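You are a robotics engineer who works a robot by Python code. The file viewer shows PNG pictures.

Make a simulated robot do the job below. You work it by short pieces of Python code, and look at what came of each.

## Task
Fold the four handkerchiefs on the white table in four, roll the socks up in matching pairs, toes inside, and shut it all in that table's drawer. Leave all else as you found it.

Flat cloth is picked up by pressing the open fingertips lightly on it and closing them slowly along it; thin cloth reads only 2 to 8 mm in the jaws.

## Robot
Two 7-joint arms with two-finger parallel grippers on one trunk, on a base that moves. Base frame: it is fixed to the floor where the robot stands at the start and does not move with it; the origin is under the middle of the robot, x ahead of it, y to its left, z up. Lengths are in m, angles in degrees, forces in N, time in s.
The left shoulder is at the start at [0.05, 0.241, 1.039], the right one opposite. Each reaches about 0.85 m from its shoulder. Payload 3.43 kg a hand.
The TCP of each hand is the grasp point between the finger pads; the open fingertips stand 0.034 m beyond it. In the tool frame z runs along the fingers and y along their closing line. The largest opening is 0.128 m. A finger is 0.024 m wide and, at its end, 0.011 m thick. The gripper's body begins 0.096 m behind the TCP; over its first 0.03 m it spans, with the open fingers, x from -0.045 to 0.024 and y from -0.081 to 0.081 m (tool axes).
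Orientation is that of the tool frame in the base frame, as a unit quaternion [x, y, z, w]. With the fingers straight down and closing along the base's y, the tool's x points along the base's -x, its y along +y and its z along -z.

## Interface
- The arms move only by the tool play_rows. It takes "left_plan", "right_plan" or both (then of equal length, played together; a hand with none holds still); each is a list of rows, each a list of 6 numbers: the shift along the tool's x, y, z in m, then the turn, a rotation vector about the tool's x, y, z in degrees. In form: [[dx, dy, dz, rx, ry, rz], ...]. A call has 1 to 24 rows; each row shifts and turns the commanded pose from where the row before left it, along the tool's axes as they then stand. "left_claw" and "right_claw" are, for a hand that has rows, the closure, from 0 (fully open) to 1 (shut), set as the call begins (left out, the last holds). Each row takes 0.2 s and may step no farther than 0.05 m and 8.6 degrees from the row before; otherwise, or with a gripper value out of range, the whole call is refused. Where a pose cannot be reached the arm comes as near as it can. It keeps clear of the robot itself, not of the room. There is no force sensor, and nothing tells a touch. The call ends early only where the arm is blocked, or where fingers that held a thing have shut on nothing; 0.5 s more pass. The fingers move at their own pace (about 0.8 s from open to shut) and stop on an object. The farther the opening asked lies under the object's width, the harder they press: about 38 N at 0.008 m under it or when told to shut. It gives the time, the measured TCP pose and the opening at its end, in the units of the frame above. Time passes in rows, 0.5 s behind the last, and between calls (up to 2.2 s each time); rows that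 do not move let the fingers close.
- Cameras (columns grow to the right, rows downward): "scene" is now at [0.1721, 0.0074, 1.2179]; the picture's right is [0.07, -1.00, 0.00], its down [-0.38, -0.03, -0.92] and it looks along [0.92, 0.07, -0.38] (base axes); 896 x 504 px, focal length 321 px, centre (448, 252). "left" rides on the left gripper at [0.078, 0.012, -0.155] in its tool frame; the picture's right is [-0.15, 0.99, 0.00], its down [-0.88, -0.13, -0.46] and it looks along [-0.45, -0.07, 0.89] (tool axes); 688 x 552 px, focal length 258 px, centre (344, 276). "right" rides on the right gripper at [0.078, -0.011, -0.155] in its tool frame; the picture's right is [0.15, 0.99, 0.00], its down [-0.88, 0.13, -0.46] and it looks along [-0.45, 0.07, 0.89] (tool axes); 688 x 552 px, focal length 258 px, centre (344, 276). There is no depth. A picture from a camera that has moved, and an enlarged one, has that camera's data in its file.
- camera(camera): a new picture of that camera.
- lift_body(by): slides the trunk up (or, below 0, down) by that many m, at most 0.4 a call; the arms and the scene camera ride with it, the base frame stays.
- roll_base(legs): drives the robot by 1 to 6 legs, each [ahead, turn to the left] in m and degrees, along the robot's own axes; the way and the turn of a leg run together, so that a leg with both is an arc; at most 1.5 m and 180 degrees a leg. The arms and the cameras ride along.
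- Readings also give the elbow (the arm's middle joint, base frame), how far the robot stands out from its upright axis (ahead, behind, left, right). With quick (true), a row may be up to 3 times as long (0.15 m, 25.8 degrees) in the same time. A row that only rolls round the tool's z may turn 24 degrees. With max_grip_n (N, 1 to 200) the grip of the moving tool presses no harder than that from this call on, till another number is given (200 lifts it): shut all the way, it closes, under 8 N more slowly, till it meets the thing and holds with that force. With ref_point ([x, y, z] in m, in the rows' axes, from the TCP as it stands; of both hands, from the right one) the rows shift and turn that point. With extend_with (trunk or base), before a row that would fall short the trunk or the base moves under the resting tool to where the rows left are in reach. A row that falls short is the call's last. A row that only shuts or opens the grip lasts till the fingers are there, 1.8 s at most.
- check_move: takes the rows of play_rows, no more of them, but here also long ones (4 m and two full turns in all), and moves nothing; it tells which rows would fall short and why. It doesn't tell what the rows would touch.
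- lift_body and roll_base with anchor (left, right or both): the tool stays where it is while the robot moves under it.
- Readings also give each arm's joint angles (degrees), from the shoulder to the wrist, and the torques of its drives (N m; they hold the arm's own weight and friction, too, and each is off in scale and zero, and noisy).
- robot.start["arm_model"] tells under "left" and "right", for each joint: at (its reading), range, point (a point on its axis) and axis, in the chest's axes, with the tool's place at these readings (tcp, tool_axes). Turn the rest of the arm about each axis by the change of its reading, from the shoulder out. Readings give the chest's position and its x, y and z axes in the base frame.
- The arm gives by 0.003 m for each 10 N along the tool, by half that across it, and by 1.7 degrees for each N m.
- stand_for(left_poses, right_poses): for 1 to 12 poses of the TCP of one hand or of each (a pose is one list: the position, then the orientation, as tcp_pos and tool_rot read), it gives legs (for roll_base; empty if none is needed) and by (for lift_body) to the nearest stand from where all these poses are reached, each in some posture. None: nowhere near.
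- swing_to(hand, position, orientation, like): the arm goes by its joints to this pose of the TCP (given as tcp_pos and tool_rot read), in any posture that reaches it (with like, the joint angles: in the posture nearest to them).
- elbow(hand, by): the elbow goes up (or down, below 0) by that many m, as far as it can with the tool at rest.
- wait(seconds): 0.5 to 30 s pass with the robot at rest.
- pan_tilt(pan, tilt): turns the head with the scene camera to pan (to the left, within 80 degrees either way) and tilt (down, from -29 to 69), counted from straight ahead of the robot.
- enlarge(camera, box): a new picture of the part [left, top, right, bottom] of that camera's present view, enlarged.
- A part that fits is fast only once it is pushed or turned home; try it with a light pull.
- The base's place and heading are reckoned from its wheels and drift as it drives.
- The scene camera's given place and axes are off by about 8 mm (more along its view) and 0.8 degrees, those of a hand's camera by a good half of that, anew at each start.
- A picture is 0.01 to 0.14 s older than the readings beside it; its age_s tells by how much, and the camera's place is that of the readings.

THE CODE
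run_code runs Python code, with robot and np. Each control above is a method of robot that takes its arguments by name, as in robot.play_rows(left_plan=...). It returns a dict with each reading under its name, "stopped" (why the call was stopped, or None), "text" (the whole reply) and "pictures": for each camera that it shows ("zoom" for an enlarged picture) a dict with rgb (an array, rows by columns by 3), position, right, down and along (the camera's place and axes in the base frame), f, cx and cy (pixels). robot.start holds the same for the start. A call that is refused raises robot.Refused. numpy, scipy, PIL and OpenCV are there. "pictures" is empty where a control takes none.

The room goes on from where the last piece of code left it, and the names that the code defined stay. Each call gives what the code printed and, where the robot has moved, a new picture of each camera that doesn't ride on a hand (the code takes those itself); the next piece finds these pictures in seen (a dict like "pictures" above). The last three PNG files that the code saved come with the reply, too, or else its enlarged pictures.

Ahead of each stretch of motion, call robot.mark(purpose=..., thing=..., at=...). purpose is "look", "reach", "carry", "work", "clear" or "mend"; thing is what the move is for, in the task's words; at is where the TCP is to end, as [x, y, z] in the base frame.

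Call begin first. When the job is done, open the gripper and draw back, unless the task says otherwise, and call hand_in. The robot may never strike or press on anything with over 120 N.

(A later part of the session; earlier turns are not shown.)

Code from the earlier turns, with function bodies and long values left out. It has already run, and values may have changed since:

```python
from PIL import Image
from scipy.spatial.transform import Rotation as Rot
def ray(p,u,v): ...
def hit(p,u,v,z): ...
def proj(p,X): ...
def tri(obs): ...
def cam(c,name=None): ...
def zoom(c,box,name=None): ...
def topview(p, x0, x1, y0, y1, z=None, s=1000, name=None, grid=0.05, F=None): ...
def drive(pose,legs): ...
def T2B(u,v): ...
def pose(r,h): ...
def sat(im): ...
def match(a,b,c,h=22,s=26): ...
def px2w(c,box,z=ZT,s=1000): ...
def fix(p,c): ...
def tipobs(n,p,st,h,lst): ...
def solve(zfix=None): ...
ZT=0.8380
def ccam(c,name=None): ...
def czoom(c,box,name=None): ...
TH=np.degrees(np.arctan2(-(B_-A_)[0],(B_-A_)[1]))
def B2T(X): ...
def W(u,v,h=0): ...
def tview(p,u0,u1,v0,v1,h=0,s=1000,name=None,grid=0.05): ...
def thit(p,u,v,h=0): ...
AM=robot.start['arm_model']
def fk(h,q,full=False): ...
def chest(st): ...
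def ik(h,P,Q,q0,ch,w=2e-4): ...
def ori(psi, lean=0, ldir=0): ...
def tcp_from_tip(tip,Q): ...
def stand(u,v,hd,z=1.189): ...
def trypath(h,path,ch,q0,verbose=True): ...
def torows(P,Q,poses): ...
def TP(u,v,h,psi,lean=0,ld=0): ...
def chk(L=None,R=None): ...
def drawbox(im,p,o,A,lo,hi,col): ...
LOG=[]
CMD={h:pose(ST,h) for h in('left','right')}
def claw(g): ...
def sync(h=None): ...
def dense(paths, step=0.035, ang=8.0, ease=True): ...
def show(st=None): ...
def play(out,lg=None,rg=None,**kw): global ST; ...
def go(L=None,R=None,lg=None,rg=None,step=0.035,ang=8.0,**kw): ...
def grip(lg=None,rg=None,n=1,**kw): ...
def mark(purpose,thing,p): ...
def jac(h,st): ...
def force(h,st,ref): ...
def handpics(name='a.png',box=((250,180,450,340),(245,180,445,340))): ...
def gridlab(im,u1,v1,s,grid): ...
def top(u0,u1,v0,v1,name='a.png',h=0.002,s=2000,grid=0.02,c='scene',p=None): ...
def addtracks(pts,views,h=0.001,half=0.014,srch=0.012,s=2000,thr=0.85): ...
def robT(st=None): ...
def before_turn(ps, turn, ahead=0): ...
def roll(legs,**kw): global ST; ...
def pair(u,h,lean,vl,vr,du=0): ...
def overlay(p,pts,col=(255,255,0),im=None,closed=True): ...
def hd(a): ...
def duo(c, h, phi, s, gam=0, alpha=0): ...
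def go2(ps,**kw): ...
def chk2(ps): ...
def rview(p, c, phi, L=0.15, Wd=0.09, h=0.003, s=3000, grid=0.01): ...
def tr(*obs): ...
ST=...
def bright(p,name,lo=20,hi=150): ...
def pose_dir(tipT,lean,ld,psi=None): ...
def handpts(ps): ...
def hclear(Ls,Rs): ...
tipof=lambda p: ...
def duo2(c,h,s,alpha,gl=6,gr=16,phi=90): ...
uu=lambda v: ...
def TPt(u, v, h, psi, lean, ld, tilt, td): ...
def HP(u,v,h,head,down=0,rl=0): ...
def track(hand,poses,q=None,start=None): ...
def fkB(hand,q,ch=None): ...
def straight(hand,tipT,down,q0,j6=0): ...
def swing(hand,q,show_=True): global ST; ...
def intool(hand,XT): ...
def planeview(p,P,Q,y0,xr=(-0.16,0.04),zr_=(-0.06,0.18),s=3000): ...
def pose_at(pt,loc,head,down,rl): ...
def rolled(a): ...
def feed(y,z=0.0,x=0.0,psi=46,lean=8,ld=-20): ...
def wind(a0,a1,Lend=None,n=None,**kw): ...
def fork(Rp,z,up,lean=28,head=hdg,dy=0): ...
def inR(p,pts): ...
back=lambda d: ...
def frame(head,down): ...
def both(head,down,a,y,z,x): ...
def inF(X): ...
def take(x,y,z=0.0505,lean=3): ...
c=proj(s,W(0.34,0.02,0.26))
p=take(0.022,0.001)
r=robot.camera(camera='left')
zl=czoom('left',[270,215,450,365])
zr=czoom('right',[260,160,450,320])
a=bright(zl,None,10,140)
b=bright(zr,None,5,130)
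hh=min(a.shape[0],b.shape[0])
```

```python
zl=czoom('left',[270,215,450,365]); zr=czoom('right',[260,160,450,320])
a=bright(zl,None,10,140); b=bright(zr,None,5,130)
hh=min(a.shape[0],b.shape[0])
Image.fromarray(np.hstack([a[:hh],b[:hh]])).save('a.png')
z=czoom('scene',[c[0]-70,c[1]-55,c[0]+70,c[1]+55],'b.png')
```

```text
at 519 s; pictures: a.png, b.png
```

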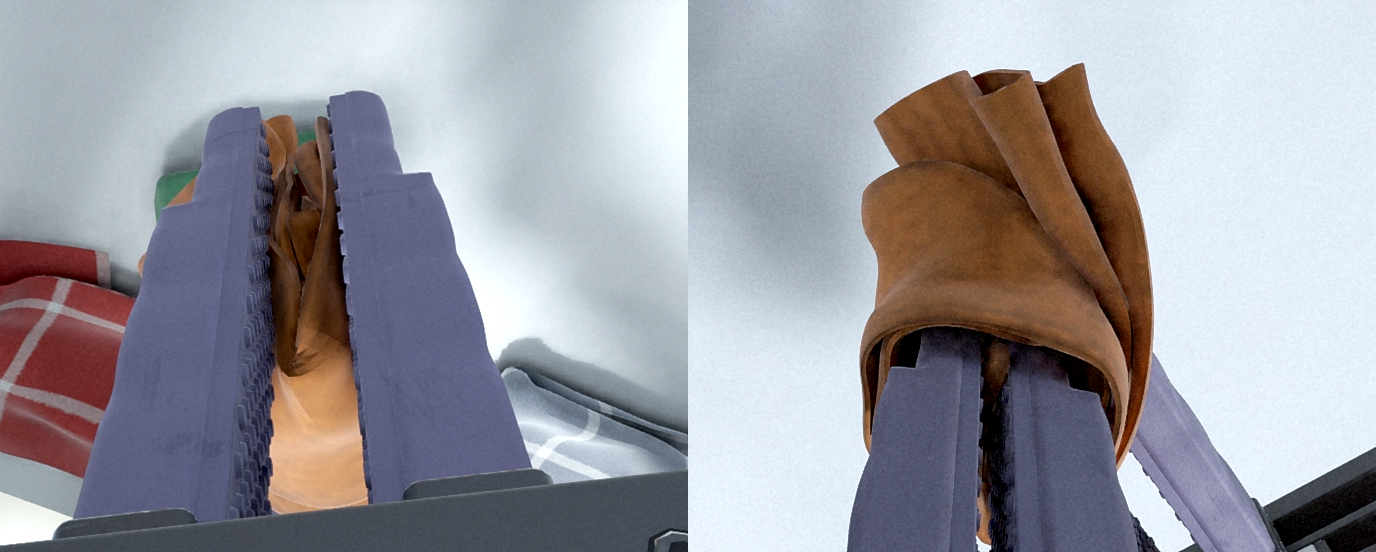

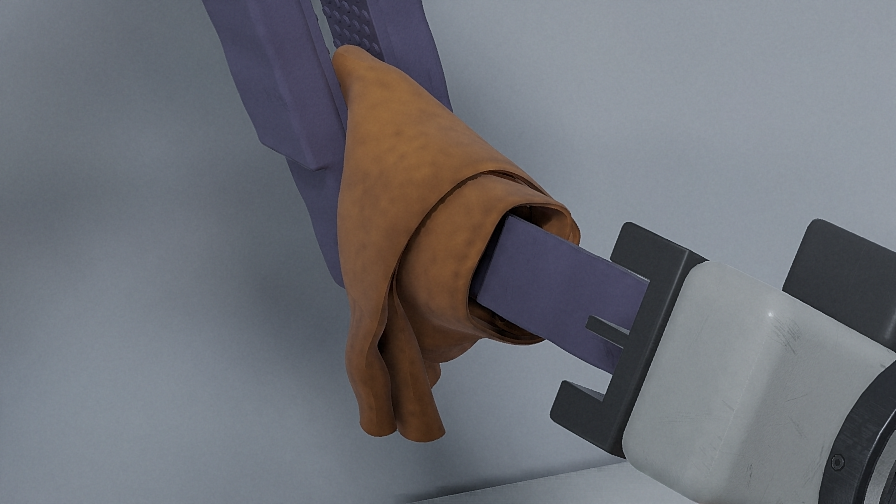

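```python
P0,Q0=CMD['right']
ax=Q0.apply([0,0,1])
mark('clear','orange sock roll',(P0-ax*0.075,Q0))
grip(rg=0.0085,n=1,max_grip_n=200)
go(R=[(P0-ax*0.022,Q0)],step=0.006)
show()
zl=czoom('left',[270,215,450,365]); zr=czoom('right',[260,160,450,320])
a=bright(zl,None,10,140); b=bright(zr,None,5,130)
hh=min(a.shape[0],b.shape[0])
Image.fromarray(np.hstack([a[:hh],b[:hh]])).save('a.png')
z=czoom('scene',[c[0]-70,c[1]-55,c[0]+70,c[1]+55],'b.png')
```

```text
left tip [0.3435 0.0292 0.253 ] gap 0.0106 err mm [-1.1 -1.  -0.1] q [117, 23, -108, 59, -68, 97, 87] tq [15.02, 0.18, 3.76, -3.41]
right tip [0.314  0.0068 0.2736] gap 0.007 err mm [1.  0.4 0.5] q [78, 22, -92, 103, -26, -29, 146] tq [13.33, 0.73, 6.65, 0.39]
t 521.9 stopped None chest z 1.1872
at 524 s; pictures: scene, a.png, b.png
```

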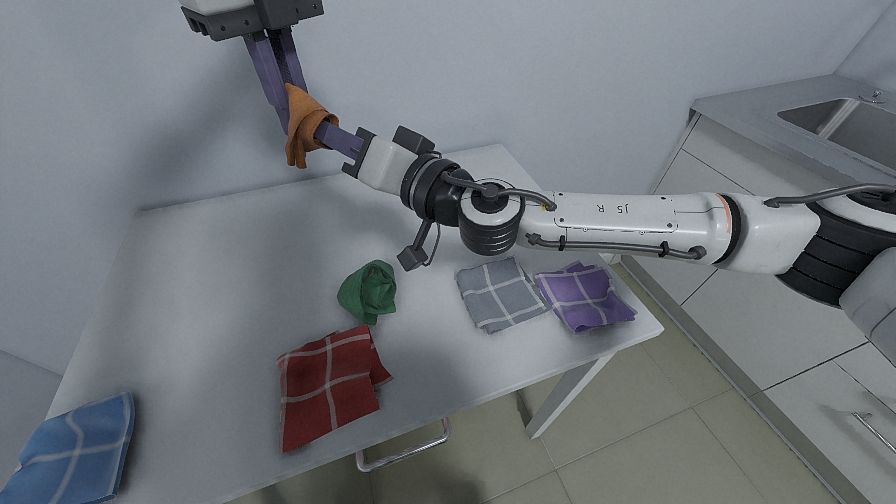

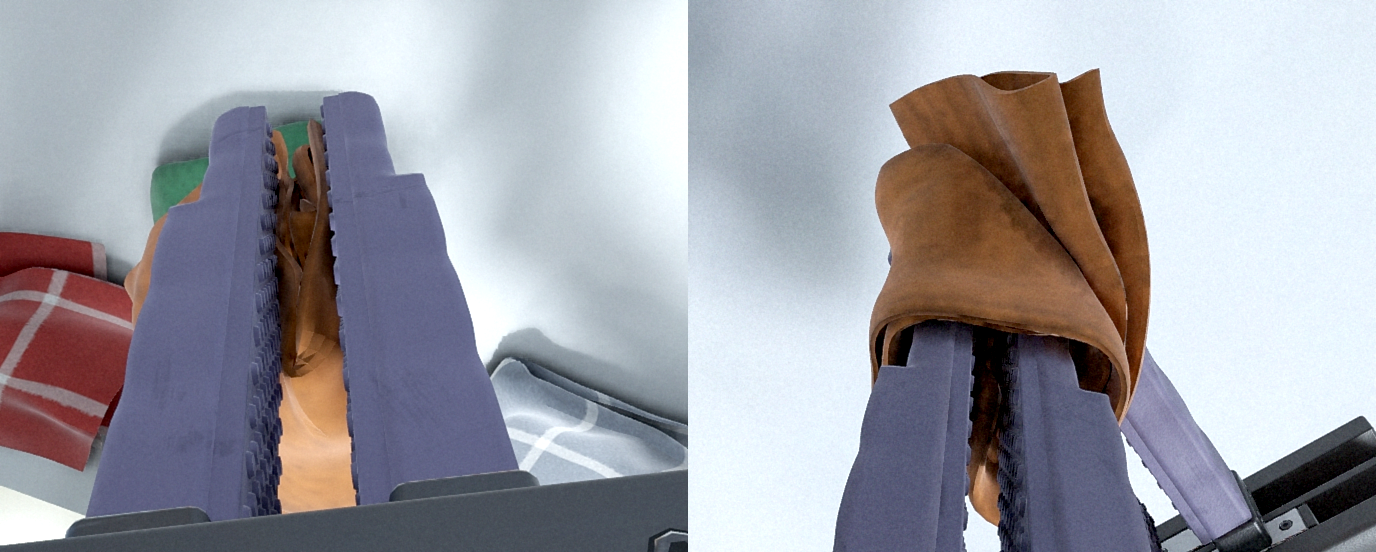

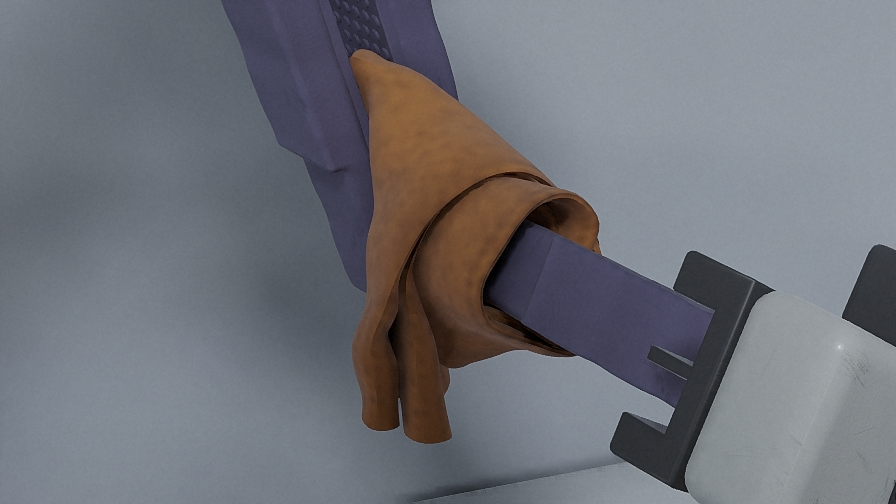

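```python
go(R=[(P0-ax*0.040,Q0)],step=0.006)
show()
zl=czoom('left',[270,215,450,365]); zr=czoom('right',[260,160,450,320])
a=bright(zl,None,10,140); b=bright(zr,None,5,130)
hh=min(a.shape[0],b.shape[0])
Image.fromarray(np.hstack([a[:hh],b[:hh]])).save('a.png')
z=czoom('scene',[c[0]-70,c[1]-55,c[0]+70,c[1]+55],'b.png')
```

```text
left tip [0.3451 0.0318 0.2534] gap 0.0106 err mm [0.2 1.6 0.2] q [117, 23, -108, 59, -68, 97, 87] tq [15.78, -0.76, 4.27, -2.16]
right tip [ 0.2983 -0.0042  0.2718] gap 0.0076 err mm [ 0.2 -0.4 -0.2] q [78, 25, -93, 107, -27, -30, 147] tq [14.1, -0.83, 7.13, 0.99]
t 524.4 stopped None chest z 1.1867
at 525 s; pictures: scene, a.png, b.png
```

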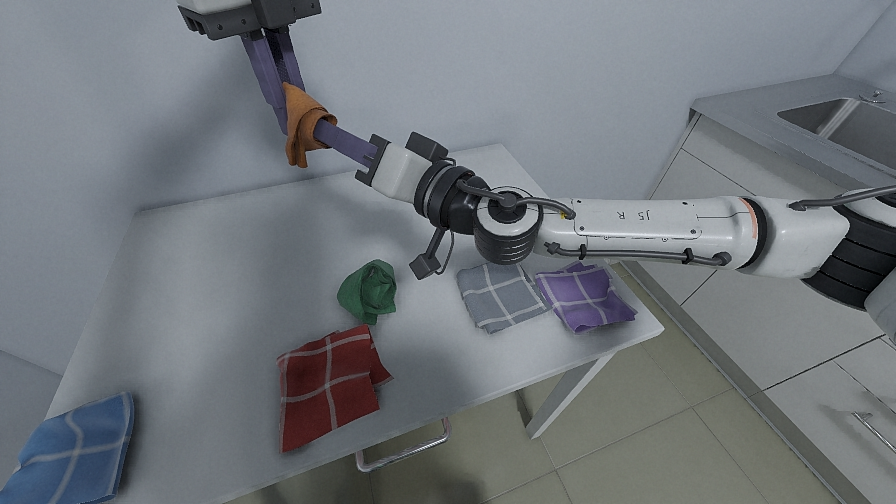

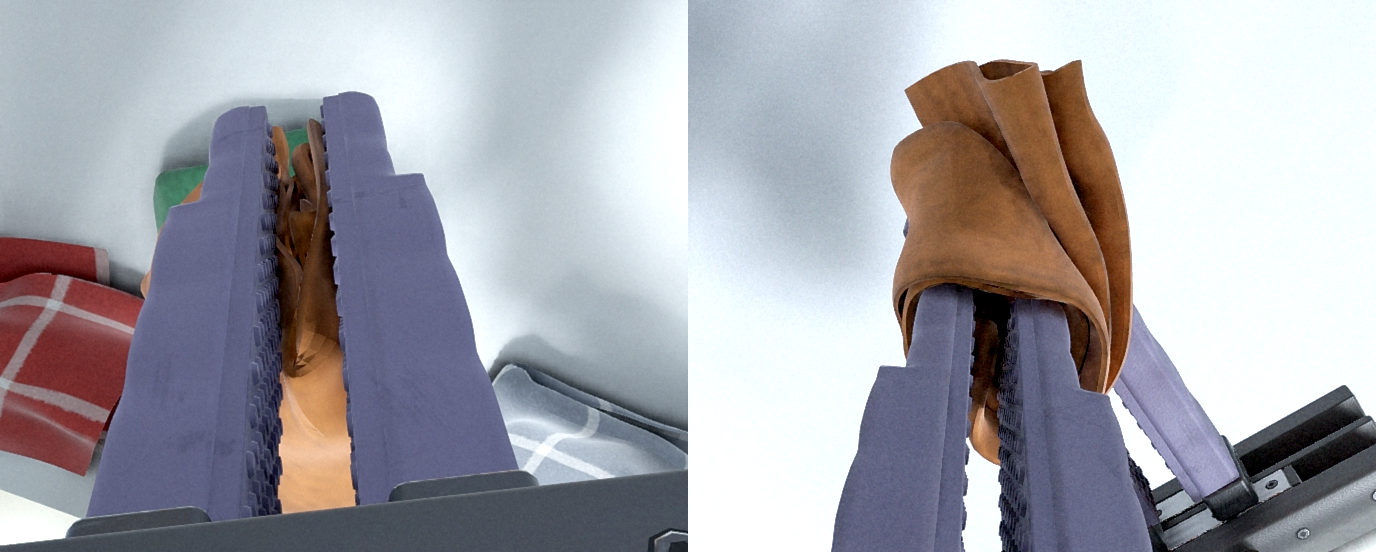

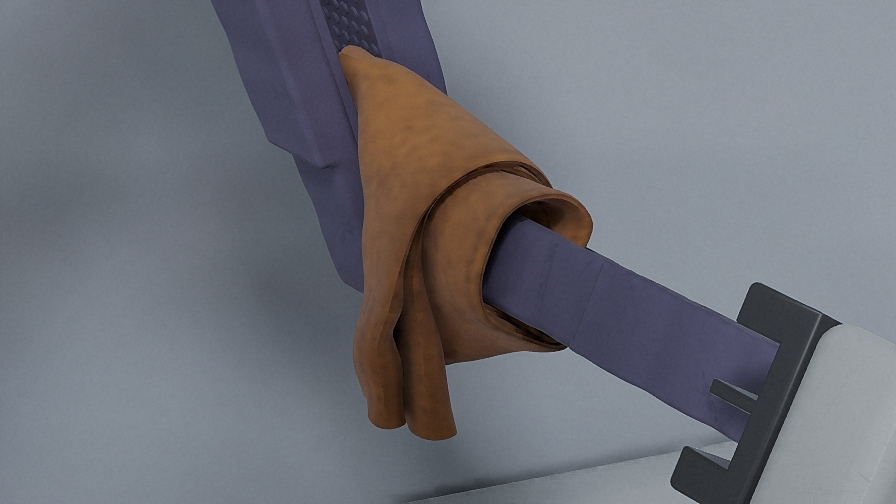

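```python
go(R=[(P0-ax*0.085,Q0)],step=0.012)
show()
zr=czoom('right',[260,140,450,300])
b=bright(zr,'a.png',5,130)
z=czoom('scene',[c[0]-70,c[1]-55,c[0]+70,c[1]+55],'b.png')
```

```text
left tip [0.345  0.0316 0.2533] gap 0.0106 err mm [0.2 1.4 0.2] q [117, 23, -108, 59, -68, 97, 87] tq [14.57, -0.41, 4.44, -2.12]
right tip [ 0.261  -0.0295  0.2703] gap 0.0076 err mm [ 0.1 -0.6  0.6] q [77, 32, -94, 116, -28, -32, 147] tq [13.33, -1.54, 6.78, 0.88]
t 525.9 stopped None chest z 1.1878
at 527 s; pictures: scene, a.png, b.png
```

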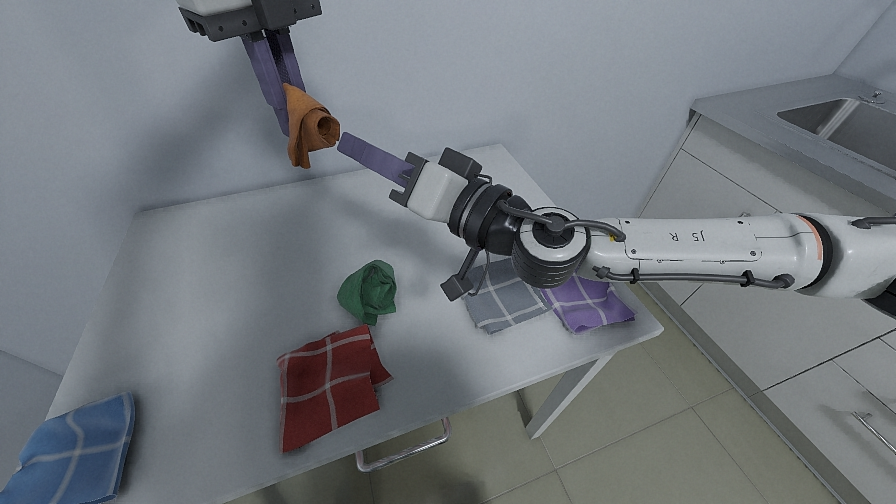

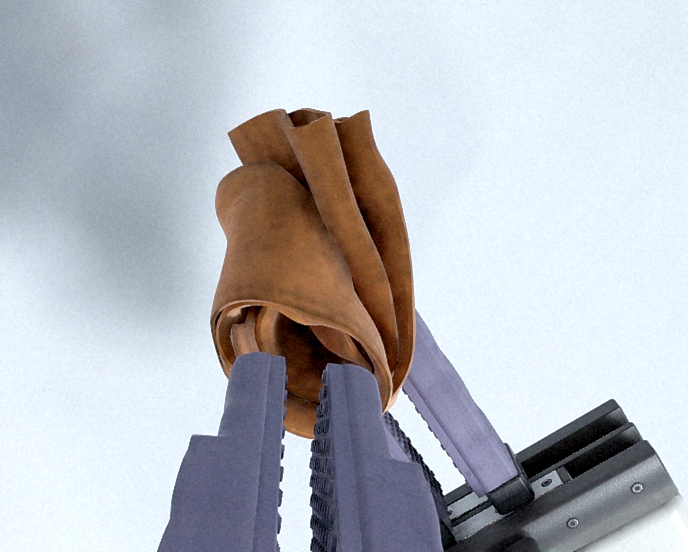

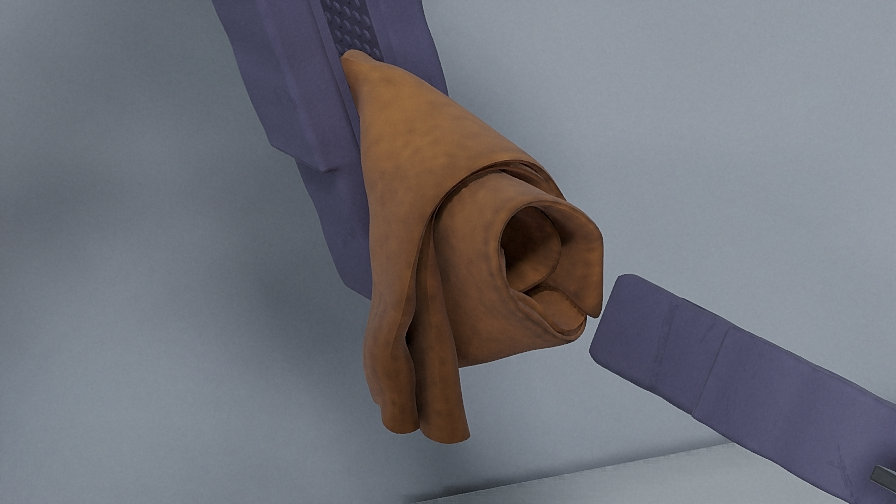

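```python
s=ccam('scene')
g=proj(s,W(0.22,0.0,0.03)); z=czoom('scene',[g[0]-65,g[1]-45,g[0]+65,g[1]+45]); bright(z,'a.png',5,130)
z2=czoom('scene',[320,385,490,490],'b.png')
print({k:v for k,v in ST.items() if k not in('text','pictures')})
print(robot.start['text'][:2500])
```

```text
{'stopped': None, 'time_s': 525.9, 'left_tcp_pos': [1.1475, 0.2523, 1.1253], 'left_tool_rot': [0.945, 0.326, 0.025, -0.008], 'left_finger_gap': 0.0106, 'left_joint angles': [117.4, 23.2, -108.5, 59.4, -68.1, 96.7, 86.9], 'left_joint torques': [14.57, -0.41, 4.44, -2.12, -0.05, -0.06, 0.03], 'left_elbow': [0.93, 0.457, 1.316], 'right_tcp_pos': [1.0429, 0.1653, 1.1066], 'right_tool_rot': [0.028, 0.688, 0.471, 0.551], 'right_finger_gap': 0.0076, 'right_joint angles': [77.1, 32.4, -94.2, 116.3, -28.5, -32.1, 147.2], 'right_joint torques': [13.33, -1.54, 6.78, 0.88, -0.76, -0.08, -0.01], 'right_elbow': [0.734, -0.253, 1.126], "right joints allow a turn about the tool's z of": [150.0, -360.0], 'trunk travel left (down, up)': [-0.358, 0.043], 'robot x, y, heading': [0.5306, 0.2105, -15.6], 'stands out': [0.65, 0.28, 0.42, 0.45], 'chest position': [0.5355, 0.2083, 1.1878], 'chest axes': [[0.9632, -0.2689, 0.0], [0.2689, 0.9632, 0.0], [0.0, 0.0, 1.0]], 'head pan, tilt': [-0.1, 48.0]}
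time_s: 0.0
left_tcp_pos: [0.5108, 0.2949, 0.9103]
left_tool_rot: [-0.001, 1.0, -0.001, -0.002]
left_finger_gap: 0.128
left_joint angles: [108.1, 48.0, -97.6, 85.0, -78.3, 97.0, -143.0]
left_joint torques: [12.93, -2.3, 5.81, -0.98, 0.0, 0.0, 0.02]
left_elbow: [0.262, 0.458, 1.106]
right_tcp_pos: [0.4314, -0.089, 0.8815]
right_tool_rot: [0.0, 1.0, 0.0, 0.0]
right_finger_gap: 0.128
right_joint angles: [90.3, 27.0, -76.2, 101.2, -86.9, 103.7, -105.3]
right_joint torques: [14.33, -0.72, 5.2, -0.82, 0.02, 0.03, -0.05]
right_elbow: [0.335, -0.364, 1.046]
trunk travel left (down, up): [-0.211, 0.19]
robot x, y, heading: [0.0015, 0.0014, 0.1]
stands out: [0.56, 0.28, 0.52, 0.43]
chest position: [-0.0, -0.0, 1.0394]
chest axes: [[1.0, 0.0, 0.0], [0.0, 1.0, 0.0], [0.0, 0.0, 1.0]]
head pan, tilt: [4.2, 22.4]
at 531 s; pictures: a.png, b.png
```

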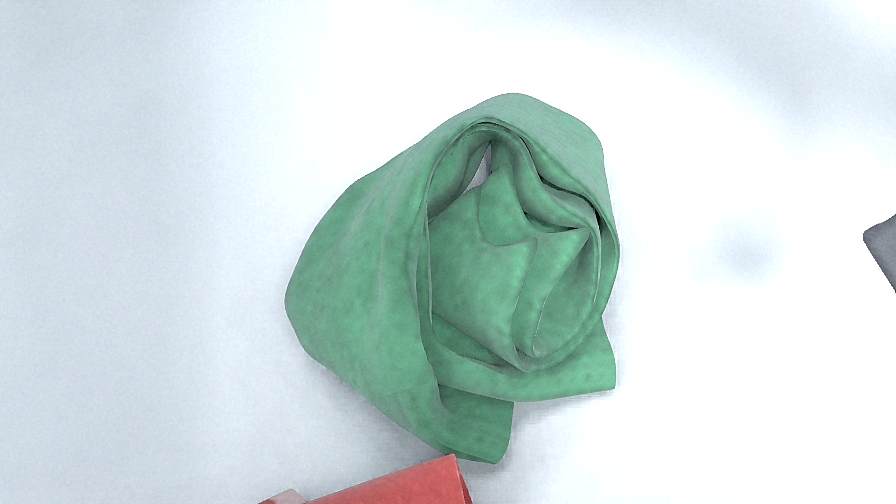

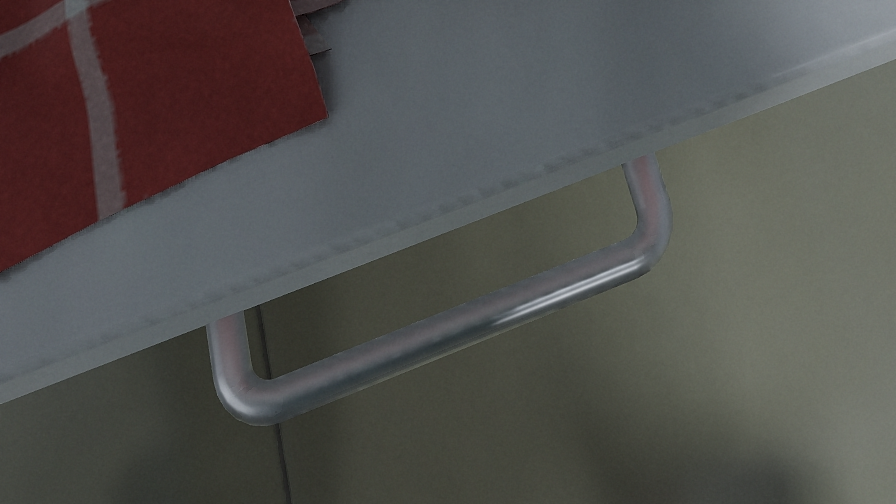

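```python
hp_old=z2
for x,y in [(250,402),(447,333),(645,257)]: print(thit(z2,x,y,-0.092))
print(robT())
print(AM['right']['range'],AM['left']['range'])
```

```text
[-0.0116  0.0662 -0.092 ]
[-0.0137  0.0041 -0.092 ]
[-0.0142 -0.0623 -0.092 ]
[ -0.2748   0.0342 -19.8131]
[[-66.0, 170.0], [-23.0, 147.0], [-147.0, 147.0], [2.0, 144.0], [-164.0, 164.0], [-115.0, 115.0], [-172.0, 172.0]] [[-66.0, 170.0], [-23.0, 147.0], [-147.0, 147.0], [2.0, 144.0], [-164.0, 164.0], [-115.0, 115.0], [-172.0, 172.0]]
at 531 s; pictures: none, as the robot has not moved
```

```python
def vchest(u,v,hdg,z=None):
    c=W(u,v,0); c[2]=z or ST['chest position'][2]
    return c,Rot.from_euler('z',hdg+TH,degrees=True).as_matrix()
def tonow(ps,stand):
    # pose (for a base standing at `stand`) -> same body-relative pose for the base where it is now
    x,y,hh=ST['robot x, y, heading']; c1=np.array([x,y,0]); c0=W(stand[0],stand[1],0); c0[2]=0
    Rz=Rot.from_euler('z',hh-(stand[2]+TH),degrees=True)
    return c1+Rz.apply(ps[0]-c0),Rz*ps[1]
def HG(u,v,h,head,down,rl):
    # TCP-based pose
    Q=HP(0,0,0,head,down,rl)[1]; return W(u,v,h),Q
qn=np.array(ST['right_joint angles'])
for stand in [(-0.46,0.067,0),(-0.46,0.12,0)]:
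  ch=vchest(*stand)
  for head,down in[(0,20),(25,20),(40,15),(55,10),(70,10)]:
    for rl in(90,-90):
        out=[];q=qn.copy()
        best=None
        for q0 in [qn,[60,20,-60,90,0,0,0],[40,30,-30,90,60,-60,0],[40,30,-30,90,-60,60,0],[20,30,-30,90,0,-60,90]]:
            q1,e1=ik('right',*HG(-0.013,-0.02,-0.092,head,down,rl),q0,ch)
            q=q1;w=e1
            for s_ in(0.06,0.12,0.18,0.24):
                q,e=ik('right',*HG(-0.013-s_,-0.02,-0.092,head,down,rl),q,ch); w=max(w,e)
            cost=w*1e4+np.abs(q1-qn).sum()*0.1
            if best is None or cost<best[0]: best=(cost,q1,q,w)
        _,q1,q,w=best; pts=fkB('right',q,ch)[2]
        rel=(pts[[3,5]]-ch[0])@ch[1]
        print(stand,head,down,rl,np.round(q1).astype(int),np.round(q).astype(int),round(w,4),np.round(rel,2).tolist())
```

```text
(-0.46, 0.067, 0) 0 20 90 [ 22  27 -85  98 -48 -74  11] [  -1   28 -101  106  -74  -96   15] 0.0 [[0.04, -0.37, -0.28], [-0.01, -0.09, -0.36]]
(-0.46, 0.067, 0) 0 20 -90 [-13   8 -38  98 111  40 -13] [-40  20 -54 106  78  58  13] 0.0 [[-0.13, -0.33, -0.23], [-0.01, -0.09, -0.36]]
(-0.46, 0.067, 0) 25 20 90 [  68   23 -146  102  -38  -75   48] [  37   26 -146  113  -60 -102   28] 0.0 [[0.21, -0.37, -0.24], [0.01, -0.18, -0.36]]
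(-0.46, 0.067, 0) 25 20 -90 [ -1  33 -51 102 -53 -25 171] [-63  -8  -6 113 -62  26 130] 0.0 [[-0.21, -0.2, -0.16], [0.01, -0.18, -0.36]]
(-0.46, 0.067, 0) 40 15 90 [  62   35 -137   95  -67  -57   53] [  38   37 -144  110  -78  -83   30] 0.0 [[0.2, -0.42, -0.21], [0.03, -0.23, -0.38]]
(-0.46, 0.067, 0) 40 15 -90 [ -5  32 -38  95 -26   4 137] [-53  21 -18 110 -32  23 114] 0.0 [[-0.17, -0.35, -0.19], [0.03, -0.23, -0.38]]
(-0.46, 0.067, 0) 55 10 90 [  61   37 -135   84  -96  -52   75] [  40   45 -140  105  -98  -67   42] 0.0 [[0.19, -0.45, -0.18], [0.07, -0.28, -0.4]]
(-0.46, 0.067, 0) 55 10 -90 [ 11  40 -55  84  -3  24 125] [-35  44 -37 105  -2  29  98] 0.0 [[-0.07, -0.45, -0.2], [0.07, -0.28, -0.4]]
(-0.46, 0.067, 0) 70 10 90 [  67   31 -145   73 -112  -59   95] [  51   45 -146  102 -110  -58   55] 0.0 [[0.22, -0.45, -0.15], [0.13, -0.31, -0.4]]
(-0.46, 0.067, 0) 70 10 -90 [ 31  42 -77  73  -1  40 130] [ -8  57 -65 102   7  33  97] 0.0 [[0.03, -0.49, -0.18], [0.13, -0.31, -0.4]]
(-0.46, 0.12, 0) 0 20 90 [  67   15 -146  102  -14  -96   54] [  22   29 -129  111  -59 -114   28] 0.0 [[0.14, -0.38, -0.26], [-0.01, -0.14, -0.36]]
(-0.46, 0.12, 0) 0 20 -90 [-10  21 -42 102 118  43  -7] [-39  31 -55 111  83  62  17] 0.0 [[-0.11, -0.39, -0.22], [-0.01, -0.14, -0.36]]
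(-0.46, 0.12, 0) 25 20 90 [  67   34 -144  103  -47  -70   49] [  36   38 -146  114  -69  -96   31] 0.0 [[0.19, -0.42, -0.21], [0.01, -0.23, -0.36]]
(-0.46, 0.12, 0) 25 20 -90 [ -8  36 -40 103 -53 -16 171] [-63  -1  -1 114 -58  28 134] 0.0 [[-0.22, -0.23, -0.16], [0.01, -0.23, -0.36]]
(-0.46, 0.12, 0) 40 15 90 [  60   44 -134   95  -77  -53   59] [  37   49 -142  110  -88  -78   37] 0.0 [[0.17, -0.47, -0.18], [0.03, -0.29, -0.38]]
(-0.46, 0.12, 0) 40 15 -90 [ -6  38 -35  95 -17  10 133] [-55  29 -14 110 -21  27 111] 0.0 [[-0.16, -0.39, -0.17], [0.03, -0.29, -0.38]]
(-0.46, 0.12, 0) 55 10 90 [  62   42 -137   82 -103  -55   82] [  42   52 -142  103 -106  -68   50] 0.0 [[0.17, -0.48, -0.16], [0.07, -0.33, -0.4]]
(-0.46, 0.12, 0) 55 10 -90 [ 13  47 -58  82   2  31 124] [-34  54 -40 103  10  36  92] 0.0 [[-0.05, -0.48, -0.17], [0.07, -0.33, -0.4]]
(-0.46, 0.12, 0) 70 10 90 [  67   35 -146   69 -118  -63  100] [  51   53 -146   99 -121  -60   64] 0.0 [[0.19, -0.48, -0.13], [0.13, -0.36, -0.4]]
(-0.46, 0.12, 0) 70 10 -90 [ 26  45 -68  69  -9  48 136] [-13  62 -58 100   3  41 103] 0.0 [[0.02, -0.51, -0.16], [0.13, -0.36, -0.4]]
at 531 s; pictures: none, as the robot has not moved
```

```python
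for stand in [(-0.46,0.067,0),(-0.46,0.12,0)]:
  for head,down,rl in[(0,20,90),(25,20,90),(40,15,90),(40,15,-90),(55,10,-90),(55,10,90)]:
    ps=[tonow(HG(-0.013-s_,-0.03,-0.092,head,down,rl),stand) for s_ in(0,0.08,0.16,0.20,0.24)]
    print(stand,head,down,rl,end=': ')
    try: r=chk(R=ps)
    except Exception as e: print(e)
```

```text
(-0.46, 0.067, 0) 0 20 90: right hand would fall short: row 3, 4, 5 (row 3: the arm would meet the robot's body; short by 0.081 m and 0.0 degrees; no clear posture reaches the last pose from here; it does with the base -0.2 m ahead and 0.0 to the left; with extend_with the robot looks for a place from which the rows are in reach)
(-0.46, 0.067, 0) 25 20 90: right hand would fall short: row 3, 4, 5 (row 3: the arm would meet the robot's body; short by 0.056 m and 0.0 degrees; no clear posture reaches the last pose from here; it does with the base -0.2 m ahead and 0.0 to the left; with extend_with the robot looks for a place from which the rows are in reach)
(-0.46, 0.067, 0) 40 15 90: right hand would fall short: row 4, 5 (row 4: the arm would meet the robot's body; short by 0.009 m and 0.0 degrees; no clear posture reaches the last pose from here; it does with the base -0.1 m ahead and 0.0 to the left; it does with the tool turned by [-4.0, 22.0, 20.0] degrees about the base axes; with extend_with the robot looks for a place from which the rows are in reach)
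(-0.46, 0.067, 0) 40 15 -90: right hand would fall short: row 3, 4, 5 (row 3: the arm would meet the robot's body; short by 0.023 m and 0.0 degrees; no clear posture reaches the last pose from here; it does with the base -0.2 m ahead and 0.0 to the left; it does with the tool turned by [7.0, 3.0, 29.0] degrees about the base axes; with extend_with the robot looks for a place from which the rows are in reach)
(-0.46, 0.067, 0) 55 10 -90: right hand would fall short: row 4, 5 (row 4: the arm would meet the robot's body; short by 0.038 m and 0.0 degrees; no clear posture reaches the last pose from here; it does with the base -0.1 m ahead and 0.0 to the left; it does with the tool turned by [-5.0, 9.0, 10.0] degrees about the base axes; with extend_with the robot looks for a place from which the rows are in reach)
(-0.46, 0.067, 0) 55 10 90: right hand would fall short: row 5 (row 5: the arm would meet the robot's body; short by 0.015 m and 0.0 degrees; no clear posture reaches the last pose from here; it does with the base -0.1 m ahead and 0.0 to the left; it does with the tool turned by [-5.0, 9.0, 10.0] degrees about the base axes; with extend_with the robot looks for a place from which the rows are in reach)
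(-0.46, 0.12, 0) 0 20 90: right hand would fall short: row 3, 4, 5 (row 3: the arm would meet the robot's body; short by 0.081 m and 0.0 degrees; no clear posture reaches the last pose from here; it does with the base -0.2 m ahead and 0.0 to the left; with extend_with the robot looks for a place from which the rows are in reach)
(-0.46, 0.12, 0) 25 20 90: right hand would fall short: row 4, 5 (row 4: the arm would meet the robot's body; short by 0.005 m and 0.0 degrees; no clear posture reaches the last pose from here; it does with the base -0.1 m ahead and 0.0 to the left; it does with the tool turned by [4.0, 22.0, 20.0] degrees about the base axes; with extend_with the robot looks for a place from which the rows are in reach)
(-0.46, 0.12, 0) 40 15 90: right hand would fall short: row 5 (row 5: the arm would meet the robot's body; short by 0.006 m and 0.0 degrees; the last pose is in reach with the trunk moved by -0.15 m; with extend_with the robot looks for a place from which the rows are in reach)
(-0.46, 0.12, 0) 40 15 -90: right hand would fall short: row 4, 5 (row 4: the arm would meet the robot's body; short by 0.035 m and 0.0 degrees; the last pose is in reach with the trunk moved by -0.15 m; with extend_with the robot looks for a place from which the rows are in reach)
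(-0.46, 0.12, 0) 55 10 -90: every row is in reach
(-0.46, 0.12, 0) 55 10 90: every row is in reach
at 538 s; pictures: scene
```

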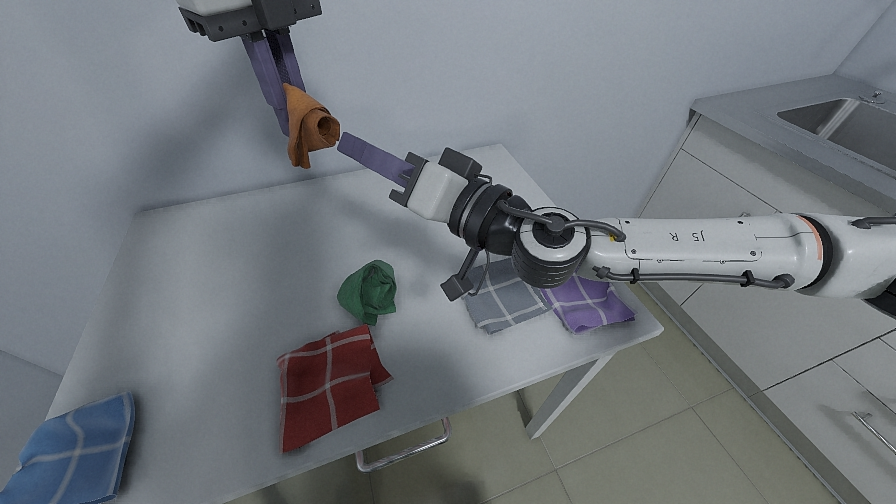

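```python
l=ccam('left'); zl=czoom('left',[0,250,250,552]); bright(zl,'a.png',5,170)
import io,contextlib
def quiet(f,*a,**k):
    with contextlib.redirect_stdout(io.StringIO()): return f(*a,**k)
for stand in [(-0.48,0.02,0),(-0.50,0.02,0),(-0.52,0.02,0)]:
  for head,down,rl in[(45,10,90),(55,10,90)]:
    ps=[tonow(HG(-0.013-s_,-0.045,-0.092,head,down,rl),stand) for s_ in(0,0.16,0.20,0.22,0.24,0.26)]
    r=quiet(chk,R=ps); print(stand,head,down,rl,r['text'][:120])
```

```text
(-0.48, 0.02, 0) 45 10 90 right hand would fall short: row 4, 5, 6 (row 4: the arm would meet the robot's body; short by 0.021 m and 0.0 degrees; 
(-0.48, 0.02, 0) 55 10 90 right hand would fall short: row 6 (row 6: the arm would meet the robot's body; short by 0.021 m and 0.0 degrees; no cle
(-0.5, 0.02, 0) 45 10 90 right hand would fall short: row 5, 6 (row 5: the arm would meet the robot's body; short by 0.021 m and 0.0 degrees; no 
(-0.5, 0.02, 0) 55 10 90 every row is in reach
(-0.52, 0.02, 0) 45 10 90 right hand would fall short: row 6 (row 6: the arm would meet the robot's body; short by 0.02 m and 0.0 degrees; no clea
(-0.52, 0.02, 0) 55 10 90 every row is in reach
at 542 s; pictures: scene, a.png
```

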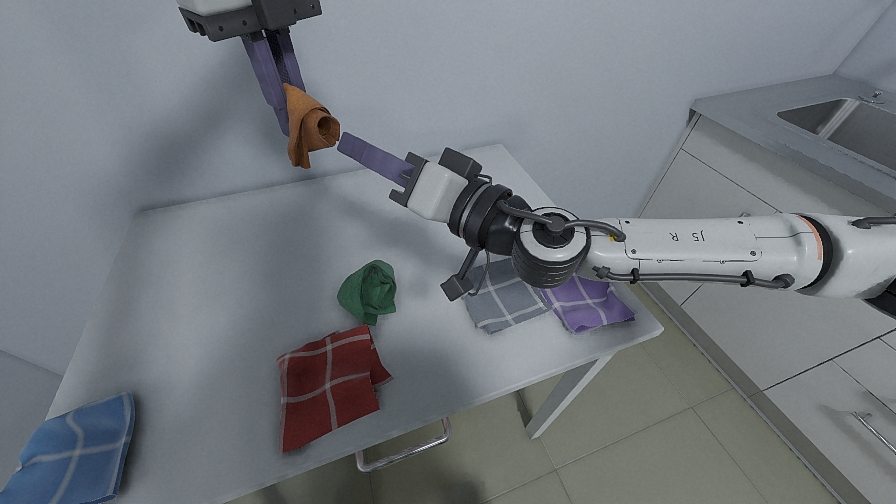

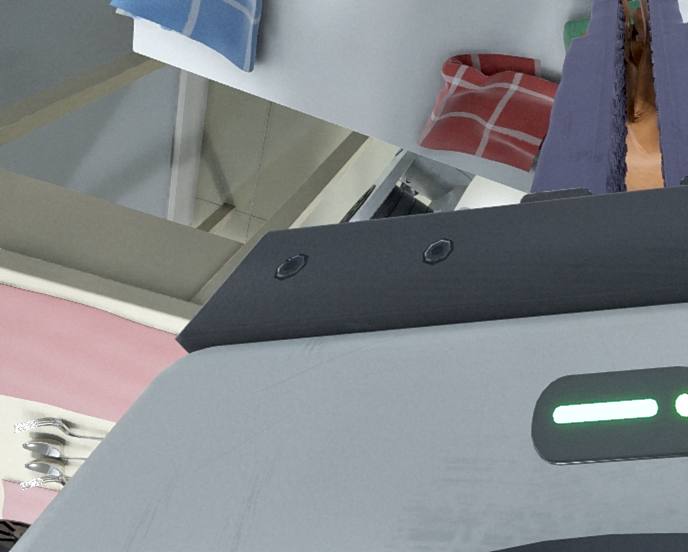

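```python
z3=czoom('left',[100,280,190,350]); bright(z3,'a.png',5,170)
for nm,(x,y),zs in [('legtop',(215,280),(0.7,0.65,0.6)),('leglow',(358,140),(0.0,0.1,0.2)),('wheel',(360,205),(0.05,0.1,0.15)),('edge',(0,255),(0.74,0.78)),('edge2',(180,335),(0.74,0.78))]:
    print(nm,[np.round(thit(zl,x,y,z-ZT),3).tolist() for z in zs])
print(len(LOG)); 
tr_=[np.round(robT(s_),3).tolist() for s_ in LOG]
out=[]
for t_ in tr_:
    if not out or np.abs(np.array(t_)-out[-1]).max()>0.3 or np.abs(np.array(t_[:2])-out[-1][:2]).max()>0.01: out.append(t_)
print(out)
print(min(s_['stands out'][2] for s_ in LOG),min(s_['stands out'][3] for s_ in LOG))
```

```text
legtop [[-0.56, 0.421, -0.138], [-0.643, 0.452, -0.188], [-0.725, 0.482, -0.238]]
leglow [[-0.813, 0.487, -0.838], [-0.718, 0.454, -0.738], [-0.623, 0.421, -0.638]]
wheel [[-1.03, 0.407, -0.788], [-0.972, 0.393, -0.738], [-0.914, 0.379, -0.688]]
edge [[-0.589, 0.717, -0.098], [-0.515, 0.669, -0.058]]
edge2 [[-0.668, 0.439, -0.098], [-0.589, 0.411, -0.058]]
207
[[-0.326, 0.011, -1.513], [-0.329, 0.009, 20.087], [-0.273, 0.029, 20.087], [-0.275, 0.034, -19.813]]
0.29 0.29
at 542 s; pictures: a.png
```

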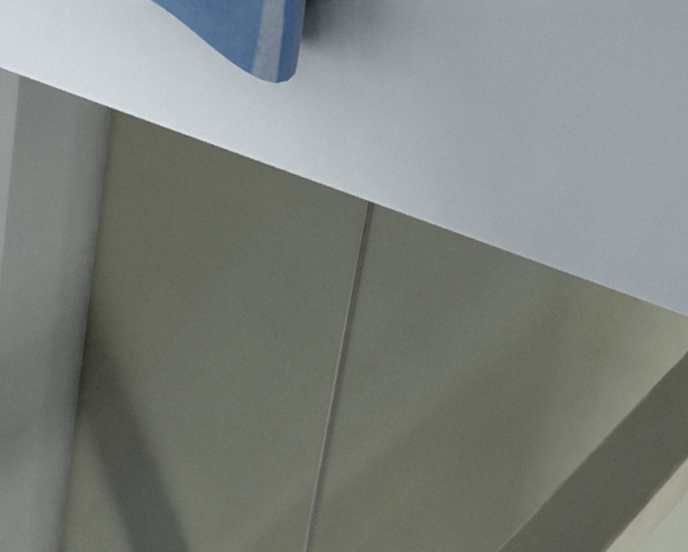

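```python
mark('reach','drawer',W(-0.06,-0.11,-0.092))
roll([[0,28],[-0.212,-8.2]])
show()
s=ccam('scene')
g=proj(s,W(-0.013,0.0,-0.092)); print(g)
z=czoom('scene',[g[0]-80,g[1]-45,g[0]+80,g[1]+45],'a.png')
```

```text
base [-0.482   0.0166 -0.2131] None
left tip [0.0954 0.2239 0.2533] gap 0.0104 err mm [0. 0. 0.] q [117, 23, -108, 59, -68, 97, 87] tq [15.12, -0.4, 4.48, -2.15]
right tip [0.0363 0.1382 0.2701] gap 0.0076 err mm [0. 0. 0.] q [77, 32, -94, 116, -28, -32, 147] tq [13.25, -0.52, 6.55, 0.95]
t 551.4 stopped None chest z 1.1878
[454.712  325.0356]
at 551 s; pictures: scene, a.png
```

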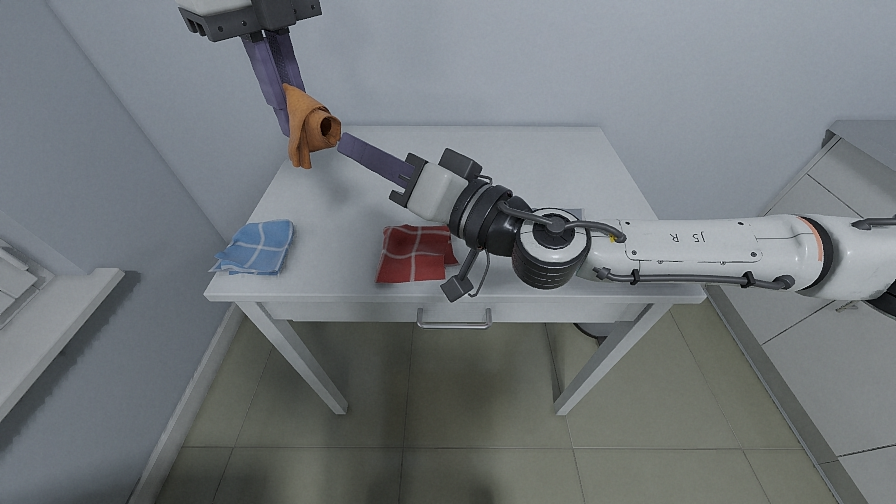

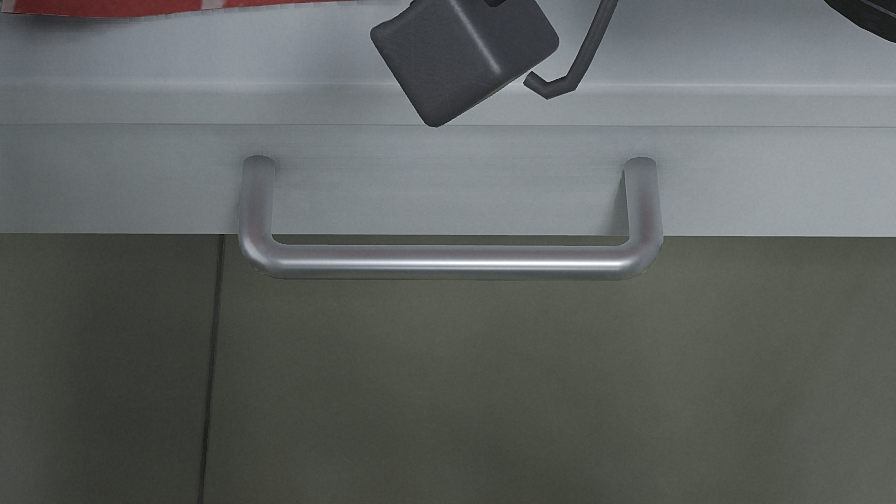

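```python
hp_new=z
A=tr((hp_old,243,398),(hp_new,262,255))
B=tr((hp_old,447,333),(hp_new,451,262))
C=tr((hp_old,648,252),(hp_new,638,256))
for x,y in[(205,294),(706,295),(602,126)]: print(thit(s,x,y,0))
print(thit(z,100,88,0),thit(z,800,91,0))
zl_=czoom('scene',[190,270,330,350],'a.png'); zr_=czoom('scene',[590,270,730,350],'b.png')
for hh in(-0.085,-0.092,-0.1): print(hh,thit(z,259,168,hh),thit(z,640,170,hh))
```

```text
[-0.0075  0.0692 -0.105 ] [[3.3, -0.4], [-2.7, -0.8]]
[-0.013   0.0023 -0.0981] [[6.7, -0.9], [-5.8, -1.4]]
[-0.0132 -0.0647 -0.0928] [[3.1, -0.5], [-2.9, -0.5]]
[-0.0069  0.4464  0.    ]
[ 0.0016 -0.4478  0.    ]
[ 0.6183 -0.4517  0.    ]
[-0.0066  0.1135  0.    ] [-0.0051 -0.1088  0.    ]
-0.085 [ 0.0162  0.0697 -0.085 ] [ 0.0169 -0.0679 -0.085 ]
-0.092 [ 0.0204  0.0704 -0.092 ] [ 0.0212 -0.0689 -0.092 ]
-0.1 [ 0.0252  0.0712 -0.1   ] [ 0.026  -0.0701 -0.1   ]
at 551 s; pictures: a.png, b.png
```

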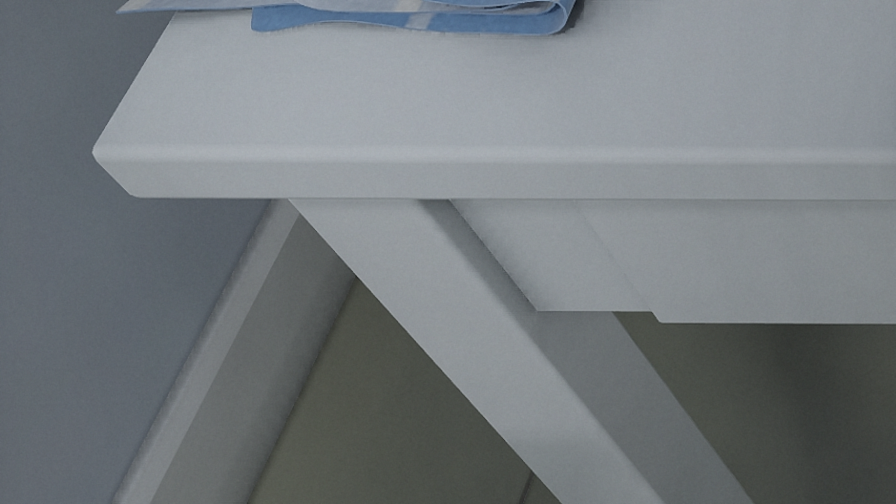

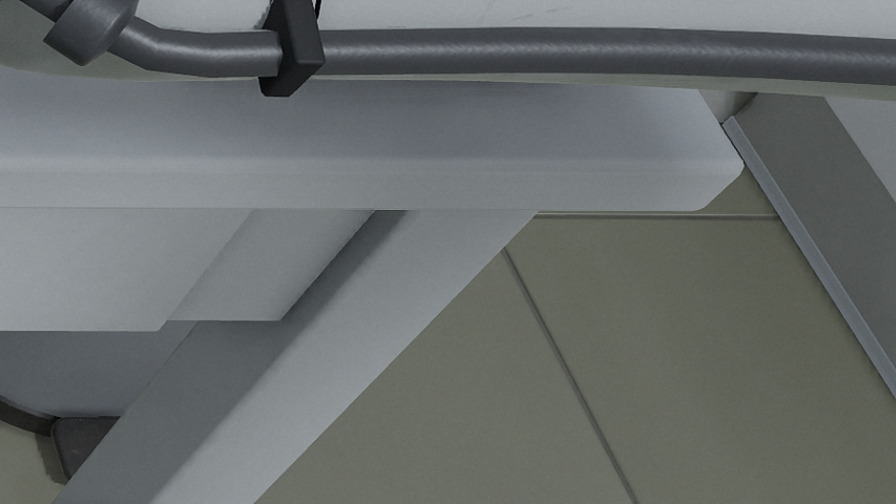

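```python
print('old edge',thit(hp_old,20,372,0),thit(hp_old,450,208,0),thit(hp_old,880,40,0))
print('old under edge',thit(hp_old,20,397,-0.03),thit(hp_old,450,232,-0.03),thit(hp_old,880,64,-0.03))
def uhit(p,x,y,u):
    a=thit(p,x,y,0); b=thit(p,x,y,-0.1); t=(u-a[0])/(b[0]-a[0]); return a+t*(b-a)
print('under edge',uhit(z,450,126,-0.006))
for uf in(0.018,0.024):
    print('front bottom',uhit(zl_,660,322,uf),uhit(zr_,160,331,uf),uhit(z,450,235,uf),'front top seen',uhit(z,450,126,uf))
for ub in(-0.013,-0.018,-0.022): print('bar',uhit(z,451,262,ub),uhit(z,451,245,ub),uhit(z,451,279,ub))
print(B2T(hp_old['position']),B2T(z['position']))
```

```text
old edge [-0.0029  0.1074  0.    ] [-0.0022 -0.0088  0.    ] [-0.0003 -0.1414  0.    ]
old under edge [-0.0015  0.1161 -0.03  ] [-0.0009 -0.0062 -0.03  ] [ 0.0006 -0.1456 -0.03  ]
under edge [-0.006  0.002 -0.021]
front bottom [ 0.018   0.346  -0.1388] [ 0.018  -0.3408 -0.1309] [ 0.018  -0.0002 -0.1354] front top seen [ 0.018   0.0012 -0.0587]
front bottom [ 0.024   0.3518 -0.1496] [ 0.024  -0.3469 -0.1416] [ 0.024  -0.0005 -0.1462] front top seen [ 0.024   0.001  -0.0681]
bar [-0.013   0.0002 -0.0991] [-0.013   0.0004 -0.0869] [-0.013  -0.     -0.1118]
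bar [-0.018   0.0004 -0.0899] [-0.018   0.0006 -0.0778] [-0.018   0.0002 -0.1023]
bar [-0.022   0.0006 -0.0824] [-0.022   0.0008 -0.0705] [-0.022   0.0003 -0.0947]
[-0.1219 -0.0258  0.48  ] [-0.3251  0.0127  0.48  ]
at 551 s; pictures: none, as the robot has not moved
```

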